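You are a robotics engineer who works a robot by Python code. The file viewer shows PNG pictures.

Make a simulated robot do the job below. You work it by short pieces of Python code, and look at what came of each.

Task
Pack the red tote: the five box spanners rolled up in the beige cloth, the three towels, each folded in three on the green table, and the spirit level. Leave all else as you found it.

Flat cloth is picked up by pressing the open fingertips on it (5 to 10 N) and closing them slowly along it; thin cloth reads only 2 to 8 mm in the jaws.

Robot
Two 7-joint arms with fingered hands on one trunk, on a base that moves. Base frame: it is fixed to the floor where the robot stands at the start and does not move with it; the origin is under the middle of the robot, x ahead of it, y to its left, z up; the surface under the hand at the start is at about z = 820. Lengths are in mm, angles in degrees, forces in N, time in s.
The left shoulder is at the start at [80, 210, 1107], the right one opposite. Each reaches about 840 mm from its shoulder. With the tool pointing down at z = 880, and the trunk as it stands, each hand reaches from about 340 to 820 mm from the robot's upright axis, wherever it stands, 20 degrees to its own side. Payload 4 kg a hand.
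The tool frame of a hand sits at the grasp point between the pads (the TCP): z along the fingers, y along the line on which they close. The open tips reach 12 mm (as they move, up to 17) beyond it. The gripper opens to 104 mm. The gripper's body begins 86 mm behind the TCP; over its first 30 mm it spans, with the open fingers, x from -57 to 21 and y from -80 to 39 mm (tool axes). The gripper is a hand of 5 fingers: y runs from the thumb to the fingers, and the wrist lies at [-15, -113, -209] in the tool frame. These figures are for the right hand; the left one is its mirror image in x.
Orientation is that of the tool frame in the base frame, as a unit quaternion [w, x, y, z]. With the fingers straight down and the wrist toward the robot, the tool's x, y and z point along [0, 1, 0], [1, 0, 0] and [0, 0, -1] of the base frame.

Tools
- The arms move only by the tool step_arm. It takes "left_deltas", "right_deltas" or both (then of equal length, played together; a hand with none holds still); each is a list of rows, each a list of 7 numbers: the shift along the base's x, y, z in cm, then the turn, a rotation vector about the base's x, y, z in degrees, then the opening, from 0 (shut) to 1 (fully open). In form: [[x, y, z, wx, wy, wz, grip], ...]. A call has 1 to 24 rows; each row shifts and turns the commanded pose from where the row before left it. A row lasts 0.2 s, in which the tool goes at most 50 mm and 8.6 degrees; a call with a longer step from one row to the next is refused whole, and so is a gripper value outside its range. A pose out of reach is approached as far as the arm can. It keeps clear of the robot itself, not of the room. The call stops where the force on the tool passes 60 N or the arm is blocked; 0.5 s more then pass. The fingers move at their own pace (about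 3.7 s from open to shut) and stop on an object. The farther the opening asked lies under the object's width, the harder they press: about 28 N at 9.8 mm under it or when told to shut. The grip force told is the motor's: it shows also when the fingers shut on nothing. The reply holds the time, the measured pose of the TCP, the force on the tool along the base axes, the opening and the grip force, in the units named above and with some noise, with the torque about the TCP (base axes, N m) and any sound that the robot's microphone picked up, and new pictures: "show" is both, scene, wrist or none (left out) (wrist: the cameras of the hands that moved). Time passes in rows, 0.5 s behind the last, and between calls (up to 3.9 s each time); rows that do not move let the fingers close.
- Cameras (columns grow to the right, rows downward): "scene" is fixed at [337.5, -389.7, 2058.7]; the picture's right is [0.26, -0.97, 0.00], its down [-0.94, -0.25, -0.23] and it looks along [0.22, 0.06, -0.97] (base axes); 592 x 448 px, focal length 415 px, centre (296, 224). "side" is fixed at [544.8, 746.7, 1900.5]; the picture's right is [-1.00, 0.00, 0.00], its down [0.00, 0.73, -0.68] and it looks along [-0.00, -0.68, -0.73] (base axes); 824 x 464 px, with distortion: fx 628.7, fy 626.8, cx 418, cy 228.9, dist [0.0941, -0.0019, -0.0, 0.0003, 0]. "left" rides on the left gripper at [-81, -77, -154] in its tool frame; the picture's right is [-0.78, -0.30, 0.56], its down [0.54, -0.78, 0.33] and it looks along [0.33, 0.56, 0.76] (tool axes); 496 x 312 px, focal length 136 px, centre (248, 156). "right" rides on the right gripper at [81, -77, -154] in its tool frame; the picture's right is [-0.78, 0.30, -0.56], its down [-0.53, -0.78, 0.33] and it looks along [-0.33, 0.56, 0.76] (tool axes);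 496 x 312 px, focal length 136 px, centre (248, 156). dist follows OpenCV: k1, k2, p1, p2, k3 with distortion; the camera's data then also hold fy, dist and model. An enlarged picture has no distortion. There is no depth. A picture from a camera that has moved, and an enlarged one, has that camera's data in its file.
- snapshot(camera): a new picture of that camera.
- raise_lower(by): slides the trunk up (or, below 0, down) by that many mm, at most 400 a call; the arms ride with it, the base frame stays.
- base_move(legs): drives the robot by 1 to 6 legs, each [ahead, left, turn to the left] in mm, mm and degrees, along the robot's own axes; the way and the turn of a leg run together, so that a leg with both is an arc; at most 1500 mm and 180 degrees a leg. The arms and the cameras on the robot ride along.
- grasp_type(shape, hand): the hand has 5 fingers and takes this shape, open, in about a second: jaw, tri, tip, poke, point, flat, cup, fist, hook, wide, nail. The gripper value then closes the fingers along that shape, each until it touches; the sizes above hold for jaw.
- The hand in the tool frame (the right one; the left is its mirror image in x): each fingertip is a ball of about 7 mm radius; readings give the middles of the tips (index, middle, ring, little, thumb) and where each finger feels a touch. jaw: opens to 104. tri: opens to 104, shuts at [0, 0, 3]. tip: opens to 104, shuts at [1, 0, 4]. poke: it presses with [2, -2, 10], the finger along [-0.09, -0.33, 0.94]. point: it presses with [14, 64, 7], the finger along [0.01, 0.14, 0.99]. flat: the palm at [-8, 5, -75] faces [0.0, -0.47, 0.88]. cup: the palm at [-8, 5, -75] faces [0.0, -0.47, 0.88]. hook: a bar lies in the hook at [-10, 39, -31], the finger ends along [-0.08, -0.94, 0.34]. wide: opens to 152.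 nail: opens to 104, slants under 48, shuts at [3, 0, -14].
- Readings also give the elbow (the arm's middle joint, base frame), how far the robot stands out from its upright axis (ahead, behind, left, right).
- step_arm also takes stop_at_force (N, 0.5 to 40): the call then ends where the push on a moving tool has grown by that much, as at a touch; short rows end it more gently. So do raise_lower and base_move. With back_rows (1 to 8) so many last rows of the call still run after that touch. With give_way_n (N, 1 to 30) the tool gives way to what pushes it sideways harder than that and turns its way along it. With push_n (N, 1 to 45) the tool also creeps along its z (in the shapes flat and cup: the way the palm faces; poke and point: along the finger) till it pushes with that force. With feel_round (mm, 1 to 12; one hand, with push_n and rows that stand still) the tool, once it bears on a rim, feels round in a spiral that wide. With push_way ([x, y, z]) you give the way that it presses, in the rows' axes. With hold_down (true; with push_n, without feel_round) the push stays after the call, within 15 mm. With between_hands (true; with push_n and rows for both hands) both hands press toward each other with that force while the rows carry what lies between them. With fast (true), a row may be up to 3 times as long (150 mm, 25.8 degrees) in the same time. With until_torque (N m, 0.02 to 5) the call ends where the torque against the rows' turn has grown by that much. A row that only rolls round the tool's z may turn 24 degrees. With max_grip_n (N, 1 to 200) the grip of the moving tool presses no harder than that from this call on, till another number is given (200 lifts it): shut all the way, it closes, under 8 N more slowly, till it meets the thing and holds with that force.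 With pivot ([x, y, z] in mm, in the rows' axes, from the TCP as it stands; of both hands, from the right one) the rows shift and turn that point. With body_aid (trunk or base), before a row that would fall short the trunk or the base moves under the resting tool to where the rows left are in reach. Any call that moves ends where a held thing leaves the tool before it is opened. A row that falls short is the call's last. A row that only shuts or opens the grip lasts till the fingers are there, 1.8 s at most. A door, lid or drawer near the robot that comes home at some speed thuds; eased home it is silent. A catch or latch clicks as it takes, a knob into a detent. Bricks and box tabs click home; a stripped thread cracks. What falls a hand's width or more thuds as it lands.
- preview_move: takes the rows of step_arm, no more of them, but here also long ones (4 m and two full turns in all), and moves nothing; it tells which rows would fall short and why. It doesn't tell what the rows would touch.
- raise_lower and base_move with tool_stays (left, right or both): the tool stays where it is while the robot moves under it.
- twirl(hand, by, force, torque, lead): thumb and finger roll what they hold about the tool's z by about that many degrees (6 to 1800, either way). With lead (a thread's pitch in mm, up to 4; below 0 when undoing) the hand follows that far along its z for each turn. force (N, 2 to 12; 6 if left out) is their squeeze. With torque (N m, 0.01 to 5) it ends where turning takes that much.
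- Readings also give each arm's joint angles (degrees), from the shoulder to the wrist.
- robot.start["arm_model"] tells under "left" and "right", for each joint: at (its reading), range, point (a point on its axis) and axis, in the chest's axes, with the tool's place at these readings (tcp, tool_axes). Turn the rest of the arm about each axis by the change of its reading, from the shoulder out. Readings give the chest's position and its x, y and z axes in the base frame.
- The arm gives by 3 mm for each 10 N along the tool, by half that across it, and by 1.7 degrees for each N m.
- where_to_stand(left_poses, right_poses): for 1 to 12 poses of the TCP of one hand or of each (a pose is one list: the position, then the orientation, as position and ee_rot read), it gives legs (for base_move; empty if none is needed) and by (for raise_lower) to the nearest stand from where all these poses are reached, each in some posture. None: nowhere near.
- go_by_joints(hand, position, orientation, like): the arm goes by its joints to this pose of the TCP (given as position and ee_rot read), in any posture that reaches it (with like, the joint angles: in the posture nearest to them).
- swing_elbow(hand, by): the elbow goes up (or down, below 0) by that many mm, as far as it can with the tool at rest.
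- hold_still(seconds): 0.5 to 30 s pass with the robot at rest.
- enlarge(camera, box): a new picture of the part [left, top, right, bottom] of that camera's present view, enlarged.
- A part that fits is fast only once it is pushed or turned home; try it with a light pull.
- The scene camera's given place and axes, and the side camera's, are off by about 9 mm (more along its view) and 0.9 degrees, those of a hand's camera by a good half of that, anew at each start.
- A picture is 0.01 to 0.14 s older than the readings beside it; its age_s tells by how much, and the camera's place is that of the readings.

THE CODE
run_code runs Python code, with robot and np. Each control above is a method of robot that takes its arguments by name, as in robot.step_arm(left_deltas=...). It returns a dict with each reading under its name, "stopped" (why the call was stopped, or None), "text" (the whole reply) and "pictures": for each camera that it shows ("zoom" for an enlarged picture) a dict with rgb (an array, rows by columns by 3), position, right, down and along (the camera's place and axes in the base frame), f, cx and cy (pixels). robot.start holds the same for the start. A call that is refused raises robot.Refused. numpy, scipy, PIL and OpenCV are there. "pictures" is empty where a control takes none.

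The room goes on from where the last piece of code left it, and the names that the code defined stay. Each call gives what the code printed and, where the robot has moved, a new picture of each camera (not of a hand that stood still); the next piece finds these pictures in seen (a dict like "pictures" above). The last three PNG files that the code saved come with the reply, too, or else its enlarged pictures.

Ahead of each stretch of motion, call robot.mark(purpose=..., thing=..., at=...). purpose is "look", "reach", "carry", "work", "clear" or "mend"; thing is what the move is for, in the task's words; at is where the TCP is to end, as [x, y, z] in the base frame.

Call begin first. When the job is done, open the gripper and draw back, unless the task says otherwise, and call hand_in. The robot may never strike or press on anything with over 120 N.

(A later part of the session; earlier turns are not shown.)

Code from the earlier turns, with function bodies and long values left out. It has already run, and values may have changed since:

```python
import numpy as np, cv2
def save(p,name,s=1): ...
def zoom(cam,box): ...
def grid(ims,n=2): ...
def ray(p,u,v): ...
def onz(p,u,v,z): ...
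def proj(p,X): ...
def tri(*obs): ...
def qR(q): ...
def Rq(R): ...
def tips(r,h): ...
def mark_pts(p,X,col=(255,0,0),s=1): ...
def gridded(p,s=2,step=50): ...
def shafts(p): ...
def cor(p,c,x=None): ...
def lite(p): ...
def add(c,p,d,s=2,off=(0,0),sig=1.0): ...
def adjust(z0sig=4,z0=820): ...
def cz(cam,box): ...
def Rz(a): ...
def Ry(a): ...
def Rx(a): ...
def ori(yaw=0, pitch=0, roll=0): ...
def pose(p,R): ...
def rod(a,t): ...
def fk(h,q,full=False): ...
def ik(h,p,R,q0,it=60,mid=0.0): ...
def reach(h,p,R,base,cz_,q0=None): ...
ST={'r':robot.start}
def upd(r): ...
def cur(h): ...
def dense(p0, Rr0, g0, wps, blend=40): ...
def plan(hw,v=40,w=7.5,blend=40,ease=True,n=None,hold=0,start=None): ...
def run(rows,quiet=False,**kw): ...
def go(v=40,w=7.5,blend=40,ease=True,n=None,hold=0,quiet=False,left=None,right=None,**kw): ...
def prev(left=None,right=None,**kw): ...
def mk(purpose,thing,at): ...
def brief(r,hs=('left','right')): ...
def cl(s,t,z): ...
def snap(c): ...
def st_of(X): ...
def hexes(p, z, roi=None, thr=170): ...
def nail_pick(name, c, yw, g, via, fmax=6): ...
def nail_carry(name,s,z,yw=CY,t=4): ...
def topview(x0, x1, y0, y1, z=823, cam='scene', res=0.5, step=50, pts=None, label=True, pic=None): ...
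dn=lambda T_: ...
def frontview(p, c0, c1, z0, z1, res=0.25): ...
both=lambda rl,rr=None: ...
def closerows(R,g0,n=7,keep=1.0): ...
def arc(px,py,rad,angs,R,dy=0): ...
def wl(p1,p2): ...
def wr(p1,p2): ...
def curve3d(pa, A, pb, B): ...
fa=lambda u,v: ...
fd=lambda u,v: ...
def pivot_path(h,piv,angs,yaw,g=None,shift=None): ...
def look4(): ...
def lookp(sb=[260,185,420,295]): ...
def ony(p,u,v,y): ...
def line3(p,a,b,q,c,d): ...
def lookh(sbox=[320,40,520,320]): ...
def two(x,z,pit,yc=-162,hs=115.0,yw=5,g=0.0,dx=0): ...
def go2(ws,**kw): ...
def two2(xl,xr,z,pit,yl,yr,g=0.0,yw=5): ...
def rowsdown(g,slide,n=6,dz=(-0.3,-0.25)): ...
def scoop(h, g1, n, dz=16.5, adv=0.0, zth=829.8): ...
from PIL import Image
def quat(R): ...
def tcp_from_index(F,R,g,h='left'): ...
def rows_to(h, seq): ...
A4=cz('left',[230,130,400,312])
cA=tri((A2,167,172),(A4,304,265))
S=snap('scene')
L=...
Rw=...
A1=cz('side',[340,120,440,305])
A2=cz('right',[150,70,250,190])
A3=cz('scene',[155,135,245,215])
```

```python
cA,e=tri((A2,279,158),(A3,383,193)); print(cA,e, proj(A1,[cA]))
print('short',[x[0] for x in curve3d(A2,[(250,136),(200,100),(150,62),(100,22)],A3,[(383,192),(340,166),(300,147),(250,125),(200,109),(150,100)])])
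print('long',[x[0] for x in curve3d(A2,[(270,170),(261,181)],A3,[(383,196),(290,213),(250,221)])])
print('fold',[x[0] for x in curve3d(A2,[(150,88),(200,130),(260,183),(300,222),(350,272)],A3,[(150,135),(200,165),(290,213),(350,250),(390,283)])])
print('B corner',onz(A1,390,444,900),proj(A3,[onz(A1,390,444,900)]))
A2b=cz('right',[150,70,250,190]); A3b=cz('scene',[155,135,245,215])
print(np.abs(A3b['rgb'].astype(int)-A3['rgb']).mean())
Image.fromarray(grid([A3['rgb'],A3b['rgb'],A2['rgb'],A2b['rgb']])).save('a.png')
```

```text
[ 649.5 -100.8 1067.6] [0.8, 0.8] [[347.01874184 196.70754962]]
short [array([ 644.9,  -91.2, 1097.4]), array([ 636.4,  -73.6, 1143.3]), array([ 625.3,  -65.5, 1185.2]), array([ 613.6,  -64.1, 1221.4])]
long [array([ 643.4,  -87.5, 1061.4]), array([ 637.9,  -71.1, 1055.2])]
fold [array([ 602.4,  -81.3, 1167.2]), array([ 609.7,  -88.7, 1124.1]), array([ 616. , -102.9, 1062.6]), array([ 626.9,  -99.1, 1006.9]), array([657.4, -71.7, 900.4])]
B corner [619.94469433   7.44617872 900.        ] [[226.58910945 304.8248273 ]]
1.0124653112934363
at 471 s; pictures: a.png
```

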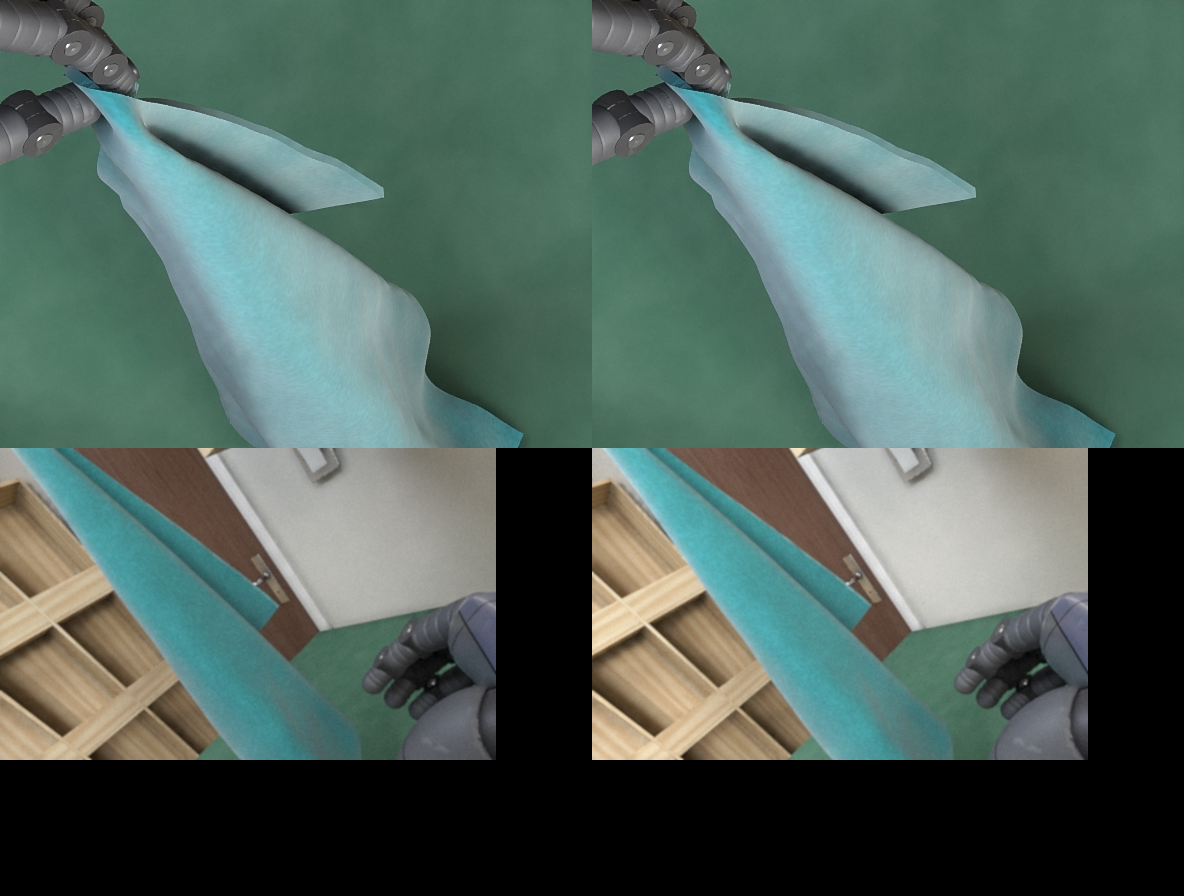

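```python
print('ridge end',tri((A1,360,335),(A3,390,283)),tri((A1,360,335),(A3,420,305)),tri((A1,360,335),(A3,430,330)))
print('ridge',[x for x in curve3d(A1,[(372,275),(366,300)],A3,[(150,135),(200,165),(290,213),(350,250),(390,283),(420,305)])])
s=np.array([-0.15,0.31,0.94]); l=np.array([-0.34,0.87,-0.36]); nrm=np.array([0.93,0.37,0.03])
Pp=cA+19*s+17*l; print(Pp)
Rp=ori(22,0,80); print(Rp.round(2))
base=(93.3,-166.5,0.5)
for yaw,pit,ro in ((22,0,80),(18,0,70),(15,0,85)):
    print(reach('right',Pp,ori(yaw,pit,ro),base,1204,ST['r']['right_joint angles']))
```

```text
ridge end (array([646.3, -79.1, 930.8]), [0.0, 0.0]) (array([646.1, -93.1, 913.4]), [2.1, 2.1]) (array([ 642.3, -100.1,  903.3]), [7.0, 7.0])
ridge [(array([633.6, -85.7, 996.1]), [0.0, 0.0]), (array([639.4, -81.1, 971.6]), [0.0, 0.0])]
[ 640.87  -80.12 1079.34]
[[-0.07  0.93 -0.37]
 [ 0.16  0.37  0.91]
 [ 0.98  0.   -0.17]]
{'q': array([ 13.,  44., -34.,  74.,  90., -58.,  25.]), 'e': np.float64(0.0), 'er': np.float64(0.0), 'marg': 57, 'j': 6, 'elbow': array([ 365., -430.,  977.])}
{'q': array([ 20.,  50., -48.,  81.,  83., -53.,  36.]), 'e': np.float64(0.0), 'er': np.float64(0.0), 'marg': 62, 'j': 6, 'elbow': array([ 379., -465., 1000.])}
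{'q': array([ 16.,  38., -37.,  80.,  88., -49.,  29.]), 'e': np.float64(0.0), 'er': np.float64(0.0), 'marg': 66, 'j': 6, 'elbow': array([ 340., -433.,  958.])}
at 471 s; pictures: none, as the robot has not moved
```

```python
Rp=ori(22,0,70); zt=Rp[:,2]; yt=Rp[:,1]
Pp=cA+20*s+18*l-2*zt
Pin=Pp+10*yt
mk('reach','teal towel',Pin)
Rw=[(np.array([630,-205,1085.]),ori(16,4,70),0.34),(Pin-60*zt,Rp,0.3),(Pin,Rp,0.3)]
r=go(right=Rw,v=25,blend=30,hold=1); print(tips(r,'right').round())
A1=cz('side',[330,130,420,240]); A2=cz('right',[180,110,290,220]); A3=cz('scene',[165,135,255,215])
Image.fromarray(grid([A3['rgb'],A2['rgb'],A1['rgb']])).save('a.png')
```

```text
t 474.0 stopped: None
  right [650.5, -76.8, 1080.6] ypr [21.9, 0.2, 69.9] F [0.4, -2.5, -1.0] open 31.4 gf 0.1 elbow [403.0, -498.0, 1050.0] q [25, 61, -63, 76, 103, -46, 28]
   > right joints allow a turn about the tool's z of: [120.0, -80.0]
[[ 669.  -63. 1086.]
 [ 672.  -68. 1069.]
 [ 675.  -76. 1056.]
 [ 684.  -91. 1046.]
 [ 627.  -83. 1079.]]
at 475 s; pictures: scene, right, side, a.png
```

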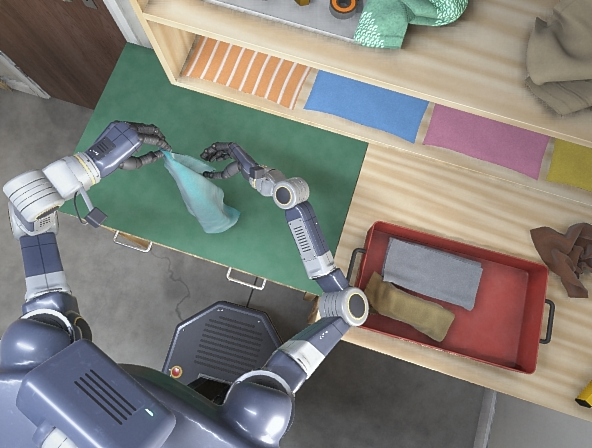

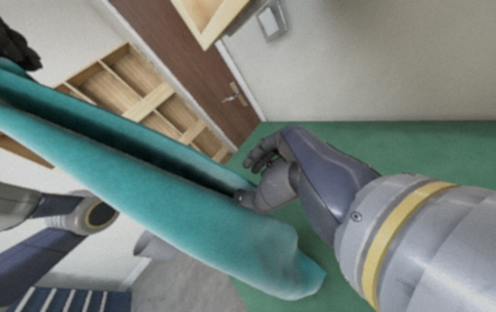

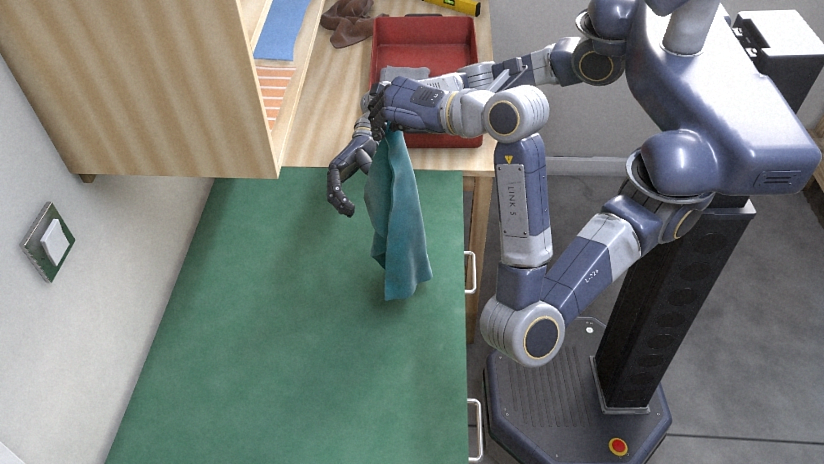

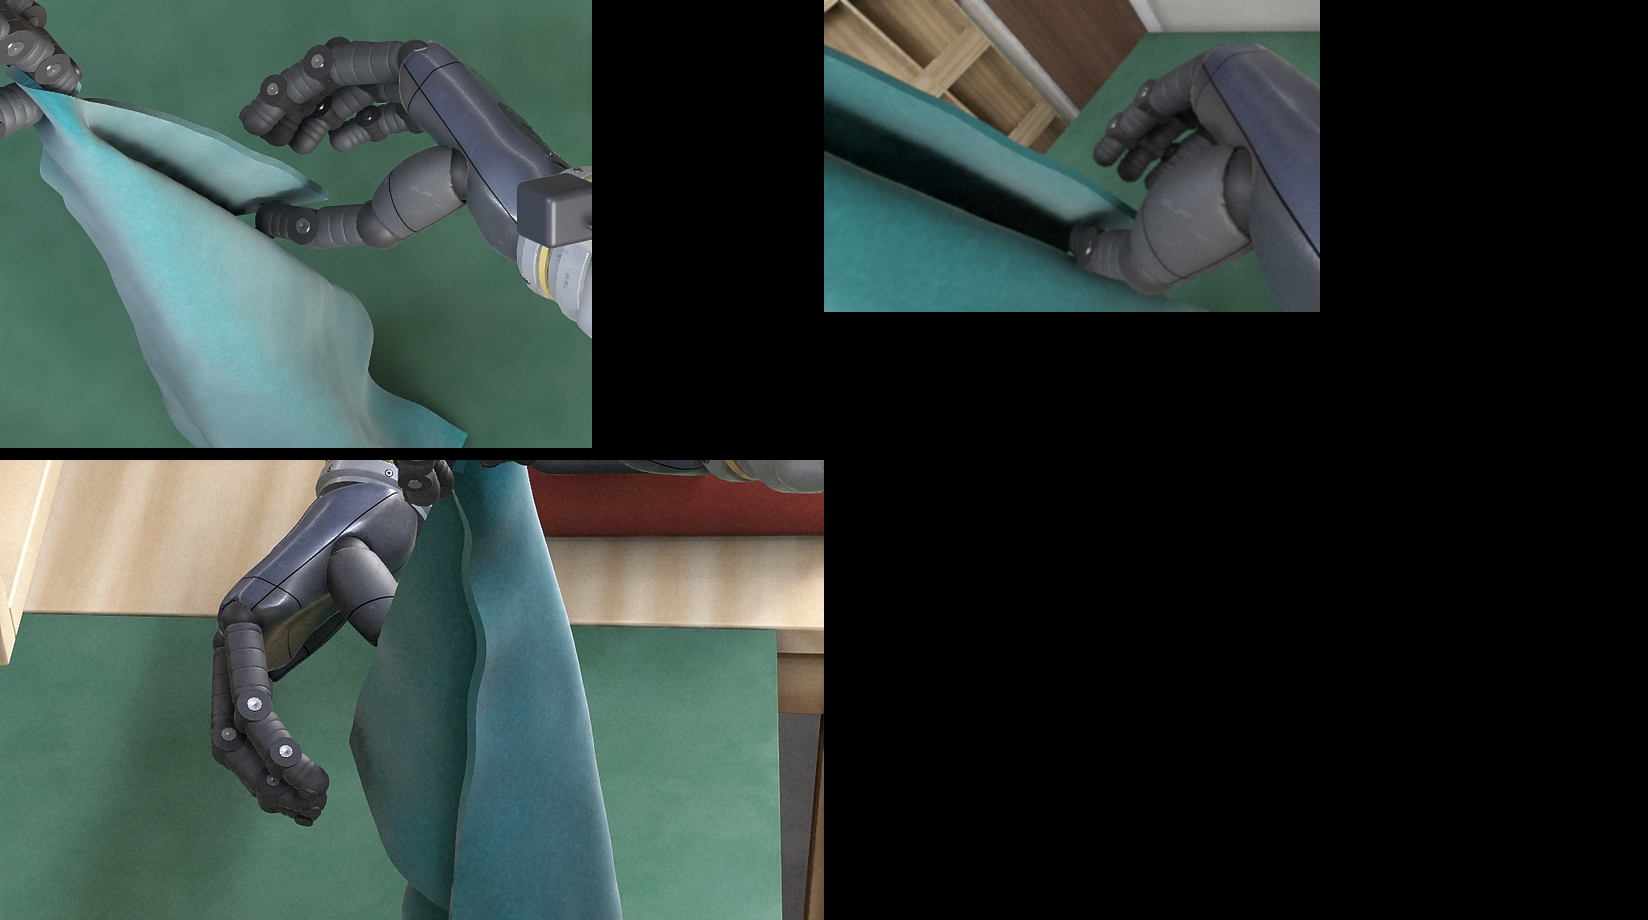

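```python
c2,e=tri((A1,349,282),(A3,327,196)); print(c2,e)
p,R=cur('right'); print('corner in tool',(R.T@(c2-p)).round(1))
tgt=c2+20*s+18*l-2*zt+3*yt; print(tgt,p)
seq=[(p+(tgt-p)*min(1,k/4),Rp,g) for k,g in zip(range(1,9),(.24,.18,.12,.06,0,0,0))]
mk('reach','teal towel',tgt)
r=run({'right_deltas':rows_to('right',seq)},max_grip_n=20); print(r['right_fingertips'])
A1=cz('side',[330,130,420,240]); A2=cz('right',[180,110,290,220]); A3=cz('scene',[165,135,255,215])
Image.fromarray(grid([A3['rgb'],A2['rgb'],A1['rgb']])).save('a.png')
```

```text
[ 652.  -101.6 1069.5] [5.0, 5.0]
corner in tool [-18.5  -7.9 -18.3]
[ 646.36558167  -80.35871587 1082.50404029] [ 650.5  -76.8 1080.6]
t 477.8 stopped: None
  right [646.7, -80.8, 1082.2] ypr [22.0, -0.3, 70.1] F [0.4, -2.9, -1.1] open 0.0 gf 19.3 elbow [401.0, -502.0, 1050.0] q [26, 61, -63, 77, 103, -47, 29]
   > left_mean force: [0.56, 1.61, -1.02]
   > right_mean force: [0.63, -2.87, -1.12]
   > right joints allow a turn about the tool's z of: [120.0, -90.0]
[[3.8, 3.7, 3.6], [-10.4, 2.2, 3.8], [-28.3, -0.4, 0.0], [-42.3, 2.4, -11.8], [-0.1, -8.7, 2.7]]
at 478 s; pictures: scene, right, side, a.png
```

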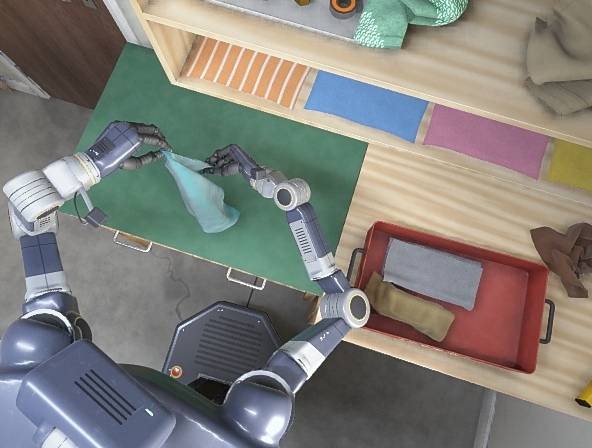

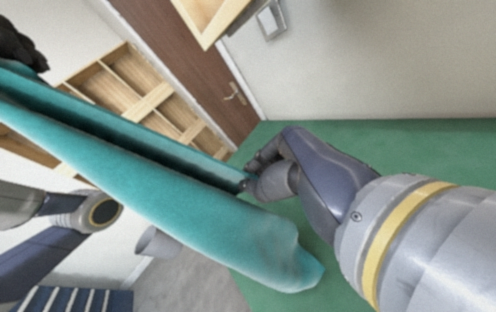

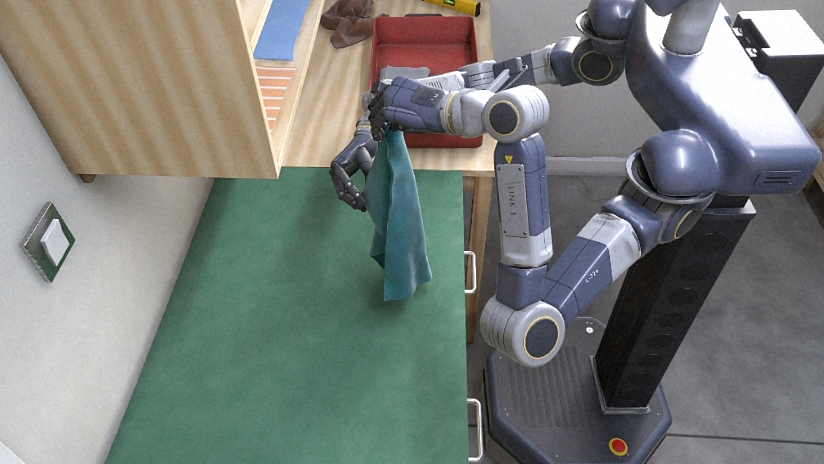

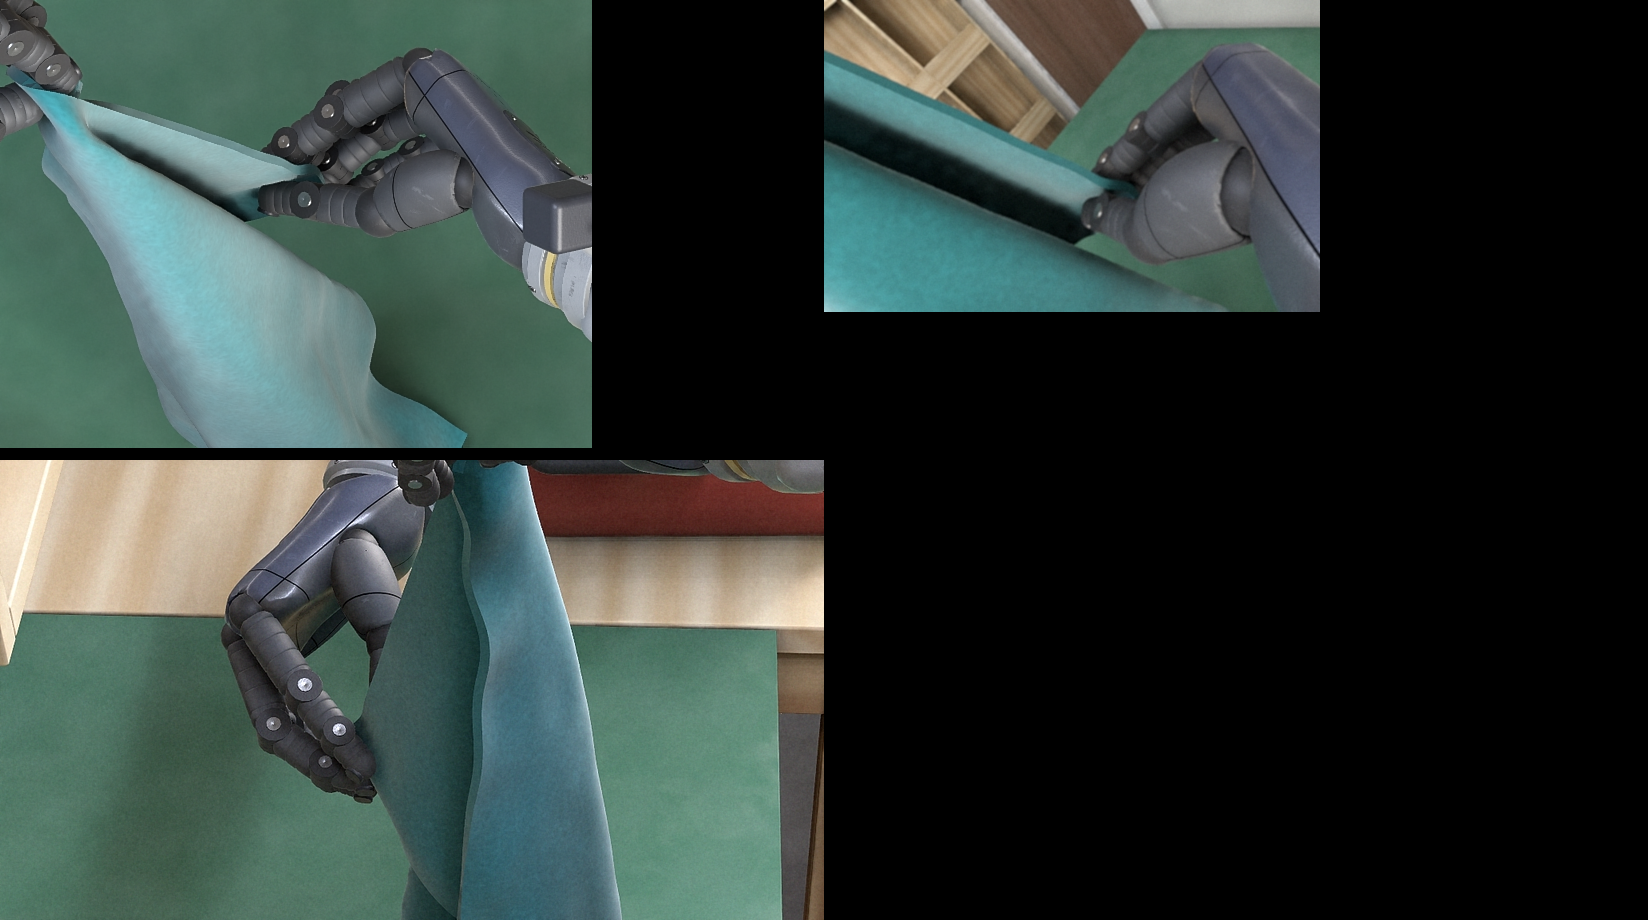

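```python
L=[(np.array([575,-50,1270.]),ori(-16,31,-6),0),(np.array([550,-54,1245.]),ori(-9,29,-2),0),(np.array([535,-57,1232.]),ori(-5,28,0),0)]
Rw=[(np.array([616,-173,1112.]),ori(16,8,48),0),(np.array([566,-245,1171.]),ori(9,20,20),0),(np.array([535,-268,1232.]),ori(5,28,0),0)]
prev(left=L,right=Rw,v=25,blend=60)
mk('work','teal towel',(535,-268,1232))
r=go(left=L,right=Rw,v=25,blend=60,hold=1)
lookh()
```

```text
13 rows: every row is in reach
left fingertips at the last pose, as now bent (base frame): [[545.0, -65.0, 1233.0], [543.0, -46.0, 1233.0], [539.0, -29.0, 1232.0], [537.0, -15.0, 1245.0], [530.0, -59.0, 1228.0]]
right fingertips at the last pose, as now bent (base frame): [[540.0, -264.0, 1230.0], [539.0, -279.0, 1230.0], [537.0, -296.0, 1232.0], [535.0, -310.0, 1244.0], [528.0, -270.0, 1225.0]]
t 481.7 stopped: None
  left [535.4, -57.3, 1231.7] ypr [-4.8, 28.2, 0.1] F [-0.7, -1.3, 1.2] open 3.0 gf 20.0 elbow [395.0, 244.0, 1245.0] q [38, 100, -48, 126, 57, -104, 68]
  right [535.2, -268.2, 1232.7] ypr [4.9, 28.0, 0.1] F [1.8, 1.0, -1.5] open 0.0 gf 19.9 elbow [395.0, -574.0, 1256.0] q [40, 102, -48, 126, 59, -103, 70]
   > left joints allow a turn about the tool's z of: [140.0, -20.0]
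   > right joints allow a turn about the tool's z of: [10.0, -140.0]
at 484 s; pictures: scene, right, left, side, b.png
```

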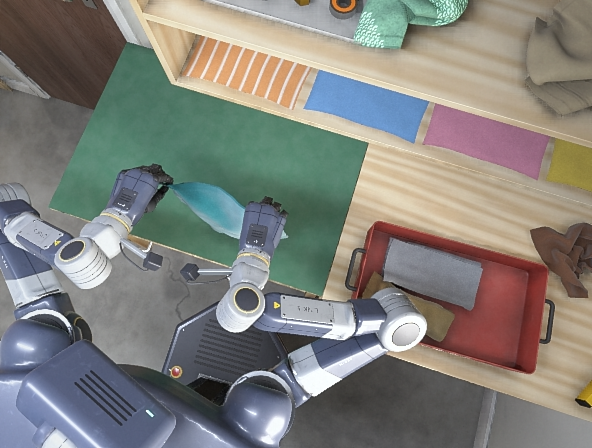

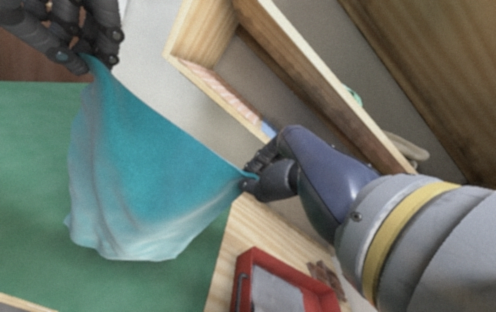

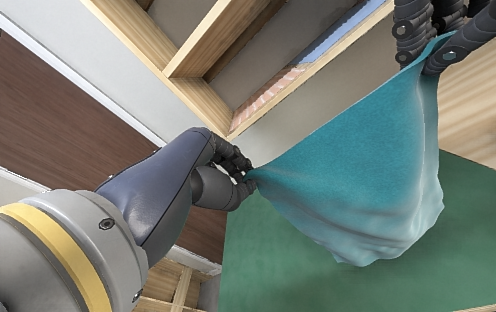

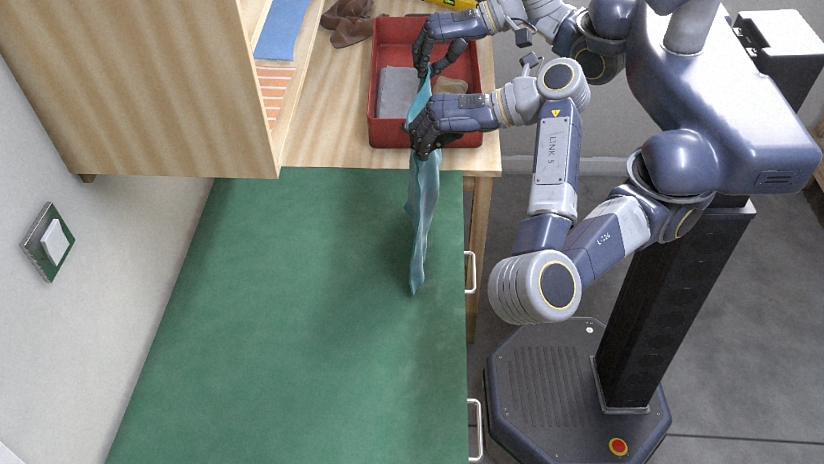

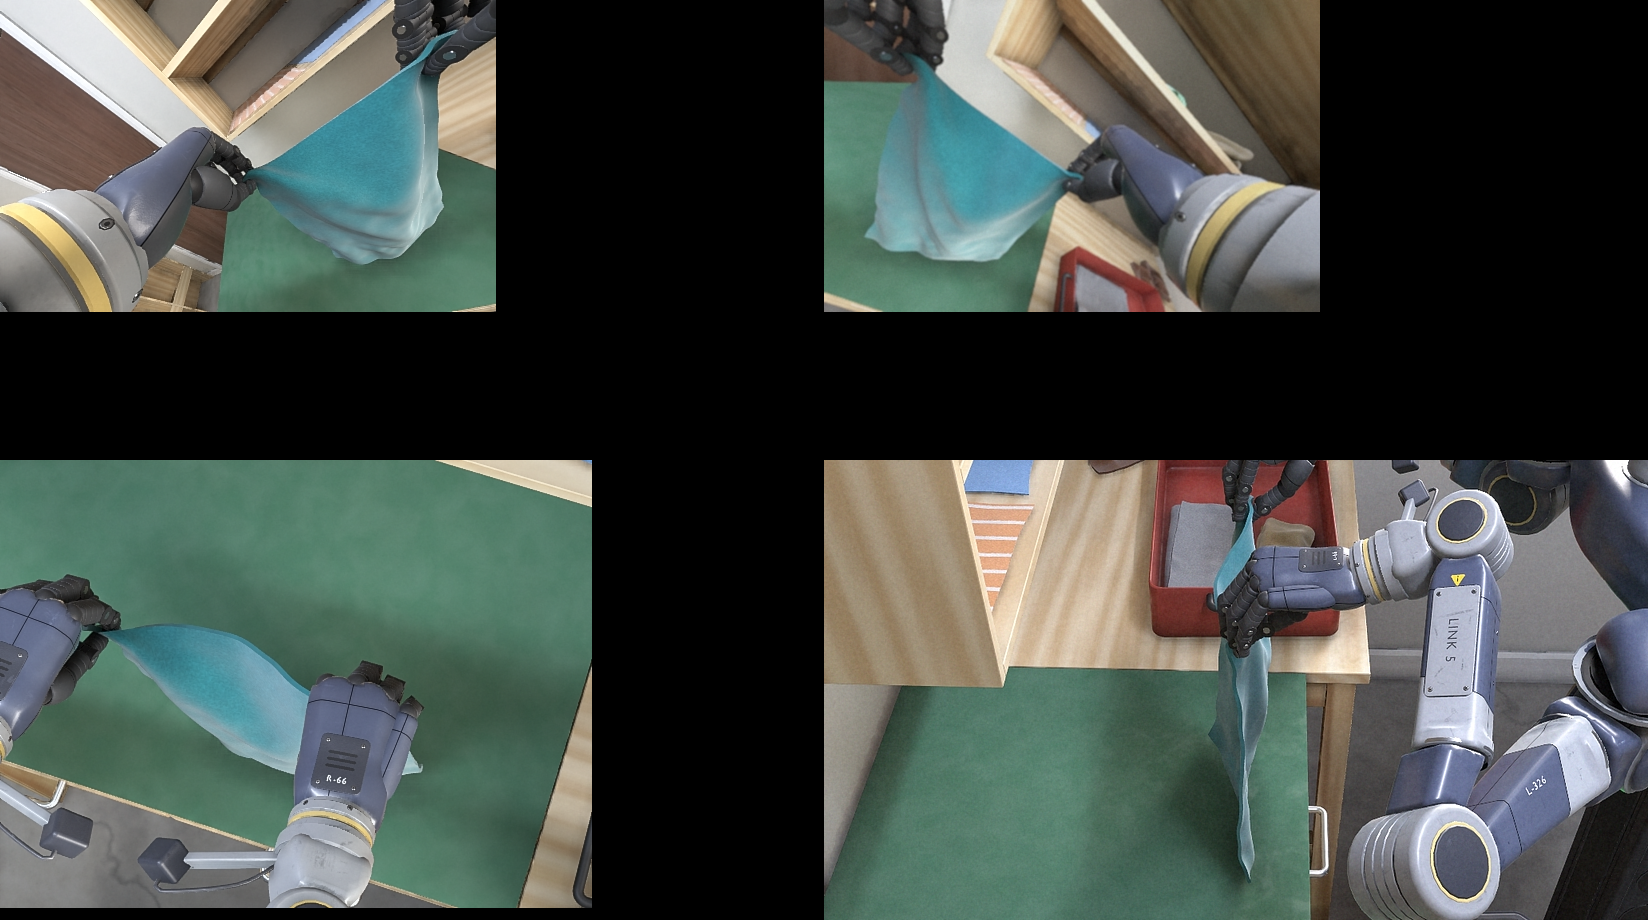

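```python
A1=cz('side',[380,190,450,305]); A2=cz('right',[50,190,200,280]); A3=cz('left',[320,170,460,280]); A4=cz('scene',[160,160,300,260])
Image.fromarray(grid([gridded(A1,1),gridded(A4,1),gridded(A2,1),gridded(A3,1)])).save('a.png')
D=snap('side');HR=snap('right');HL=snap('left');S=snap('scene')
print(tri((D,412.5,296.5),(HR,64,223)), tri((D,404,207),(HL,443.5,206),(S,288,237.5)))
print('top corners',tri((HL,457,31),(D,430,63)))
```

```text
(array([560.2, -49.1, 830.6]), [1.0, 1.0]) (array([ 579. , -314.3,  836.5]), [5.3, 8.9, 5.9])
top corners (array([ 525.4, -282.3, 1244.4]), [0.1, 0.1])
at 486 s; pictures: a.png
```

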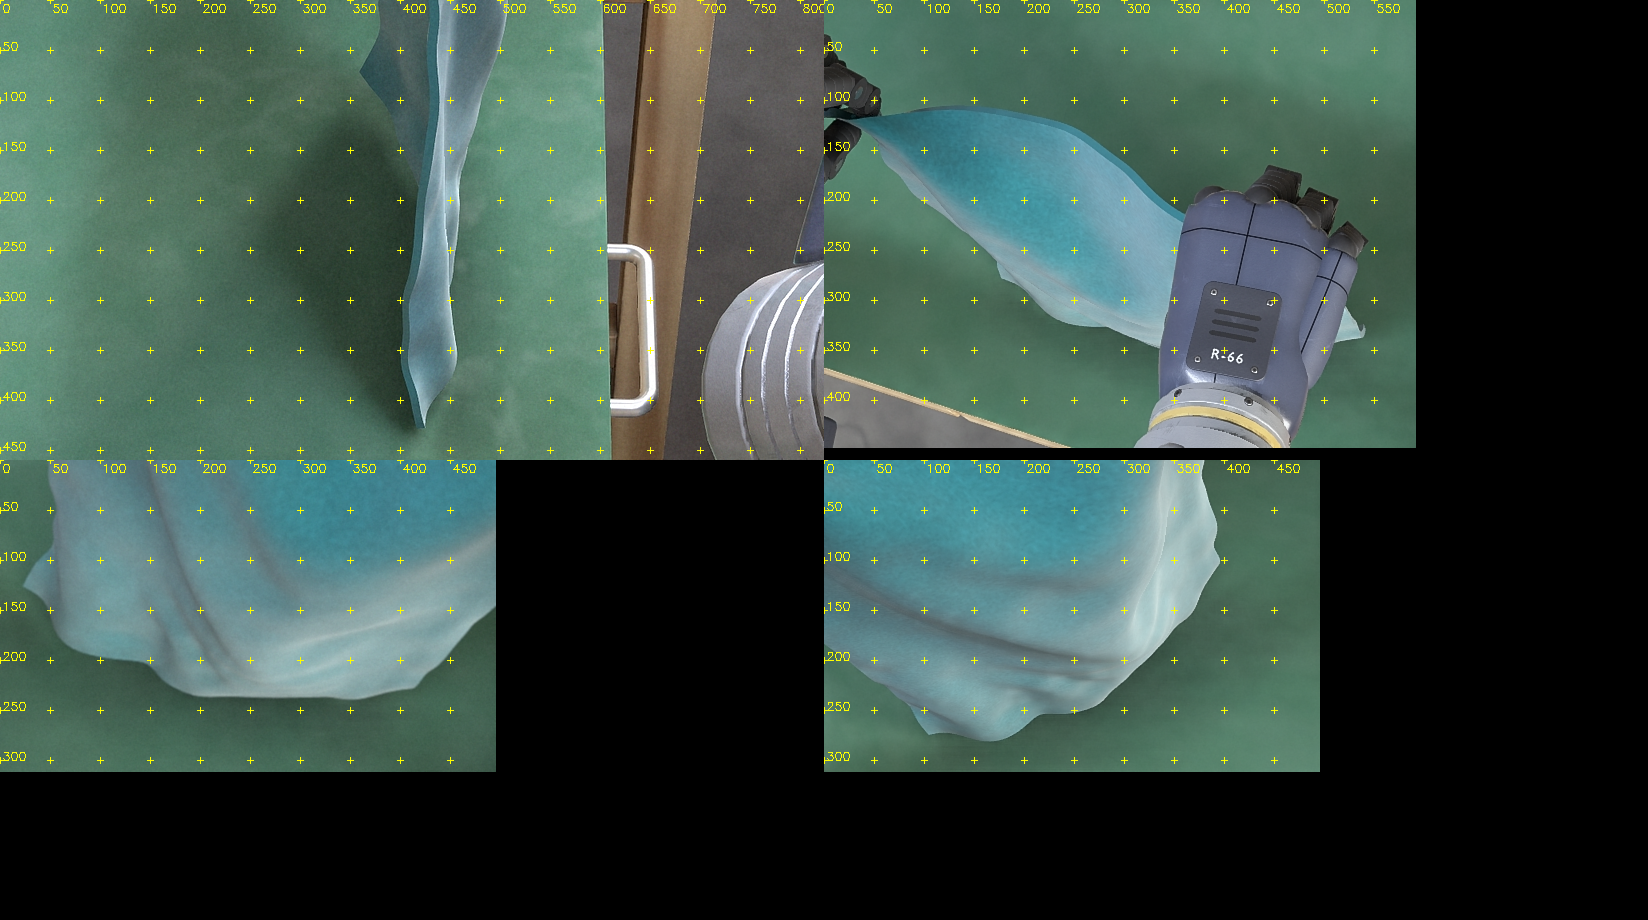

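```python
yl,yr=-54,-272
ws=[two2(505,505,1234,30,yl,yr),two2(555,555,1226,30,yl,yr),two2(610,610,1198,30,yl,yr),two2(700,700,1118,30,yl,yr),two2(795,795,1018,29,yl,yr),two2(885,885,915,28,yl,yr)]
go2(ws,pv=True,v=28,blend=30)
p,R=cur('left')
rowsA=plan({'left':[ws[0][0]],'right':[ws[0][1]]},n=4)
rowsB=plan({'left':[w[0] for w in ws[1:]],'right':[w[1] for w in ws[1:]]},v=30,blend=30,start={'left':ws[0][0][:2],'right':ws[0][1][:2]})
rows={k:rowsA[k]+rowsB[k] for k in rowsA}; print(len(rows['left_deltas']))
print(robot.preview_move(**rows)['text'])
```

```text
15 rows: every row is in reach
left fingertips at the last pose, as now bent (base frame): [[894.0, -62.0, 917.0], [893.0, -42.0, 916.0], [889.0, -26.0, 915.0], [887.0, -12.0, 928.0], [879.0, -54.0, 912.0]]
right fingertips at the last pose, as now bent (base frame): [[889.0, -267.0, 913.0], [889.0, -283.0, 912.0], [887.0, -300.0, 914.0], [884.0, -314.0, 926.0], [878.0, -273.0, 908.0]]
23
every row is in reach
left fingertips at the last pose, as now bent (base frame): [[894.0, -62.0, 916.0], [893.0, -42.0, 916.0], [889.0, -26.0, 915.0], [887.0, -12.0, 928.0], [879.0, -54.0, 912.0]]
right fingertips at the last pose, as now bent (base frame): [[889.0, -267.0, 913.0], [889.0, -283.0, 912.0], [887.0, -300.0, 914.0], [884.0, -314.0, 926.0], [878.0, -273.0, 907.0]]
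at 486 s; pictures: scene, side
```

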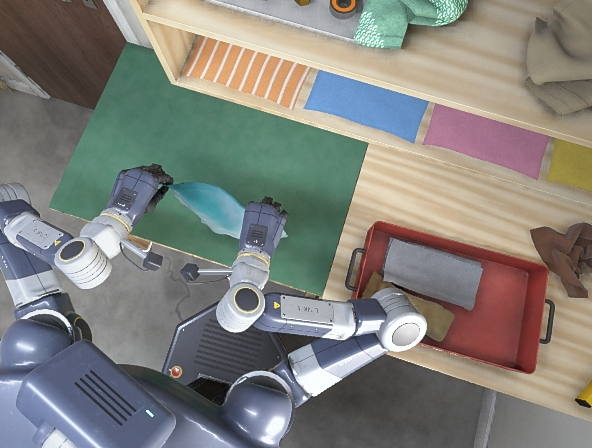

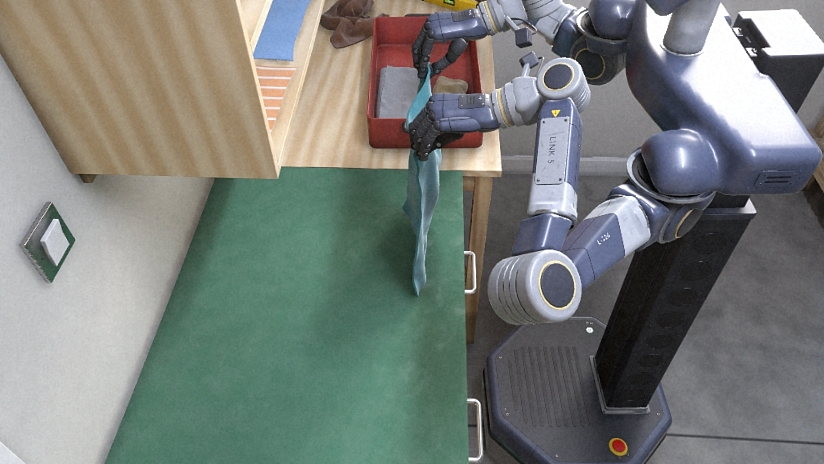

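```python
mk('carry','teal towel',(885,-272,915))
r=run(rows)
Image.fromarray(topview(470,940,-350,20,res=0.6)).save('a.png'); lookh([280,170,470,330])
```

```text
t 491.3 stopped: None
  left [884.8, -53.9, 915.2] ypr [-5.1, 27.9, 0.2] F [-0.1, -2.5, 0.7] open 3.0 gf 19.3 elbow [436.0, 140.0, 1095.0] q [15, 69, -83, 45, 16, -27, 62]
  right [884.2, -272.2, 914.1] ypr [5.3, 27.8, -0.2] F [0.9, 0.7, 0.0] open 0.0 gf 20.4 elbow [439.0, -472.0, 1096.0] q [17, 69, -84, 46, 15, -28, 63]
   > left joints allow a turn about the tool's z of: [10.0, -60.0]
   > right joints allow a turn about the tool's z of: [70.0, -10.0]
at 492 s; pictures: scene, right, left, side, a.png, b.png
```

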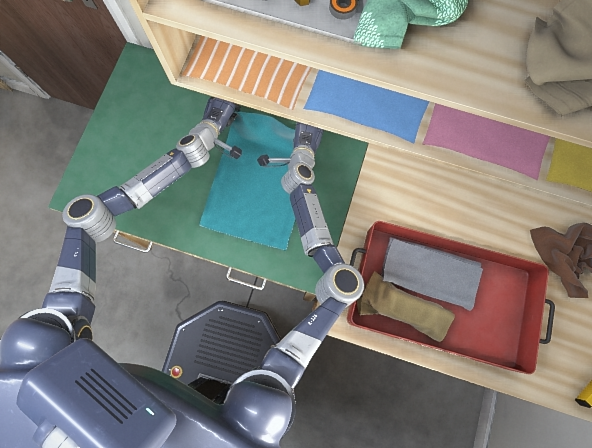

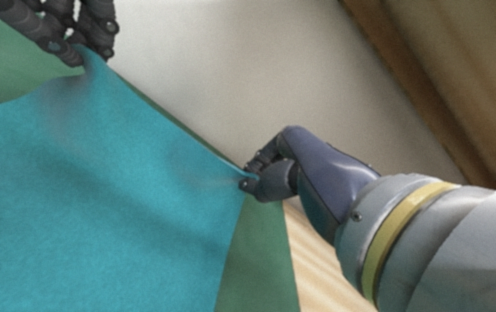

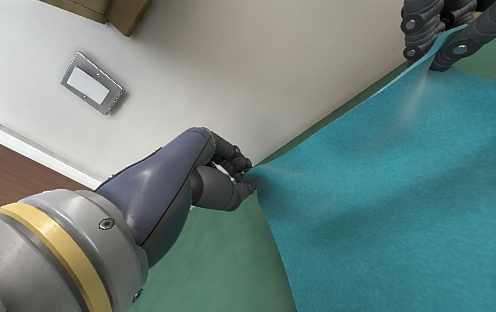

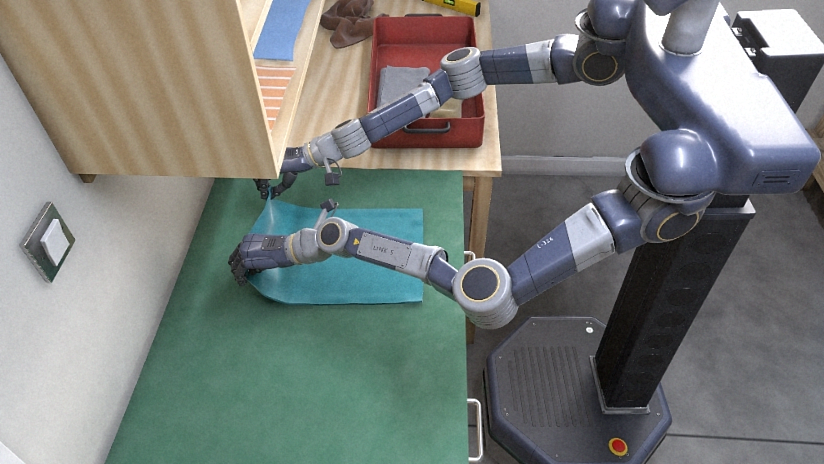

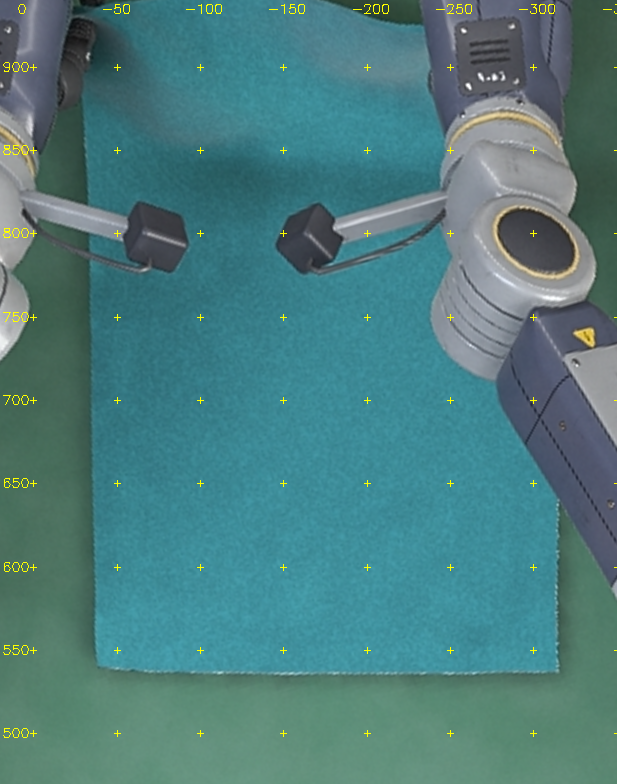

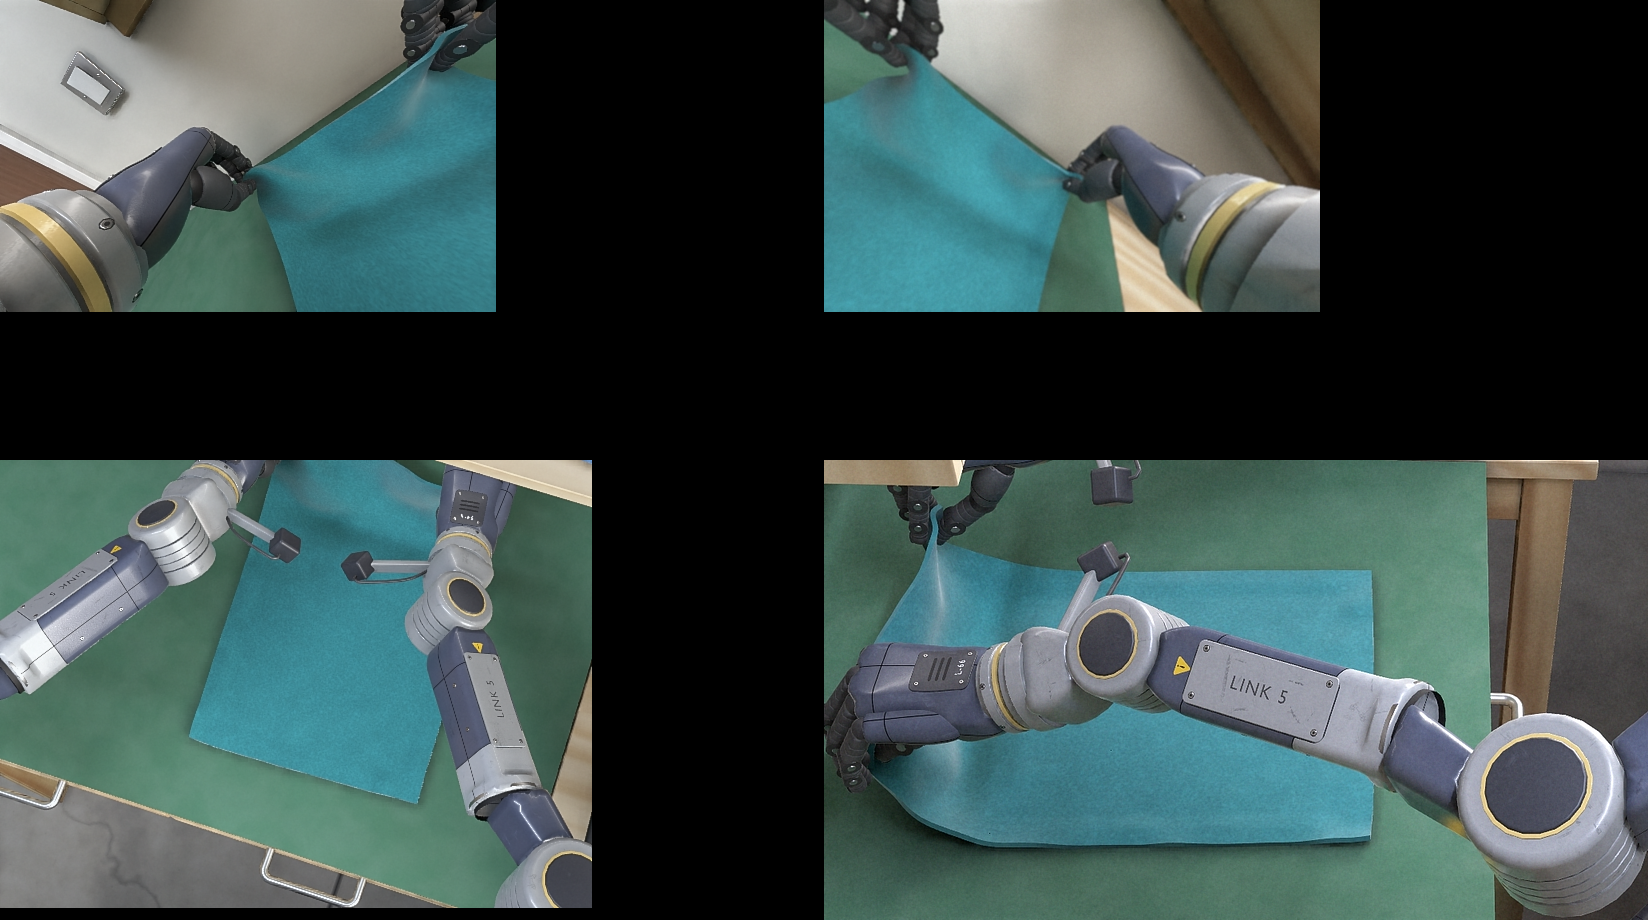

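```python
A1=cz('side',[220,170,320,310]); A2=cz('right',[20,10,280,220]); A3=cz('left',[225,5,496,220])
Image.fromarray(gridded(A2,2)).save('a.png'); Image.fromarray(gridded(A3,2)).save('b.png'); Image.fromarray(gridded(A1,2)[:,400:1250]).save('c.png')
```

```text
at 492 s; pictures: a.png, b.png, c.png
```

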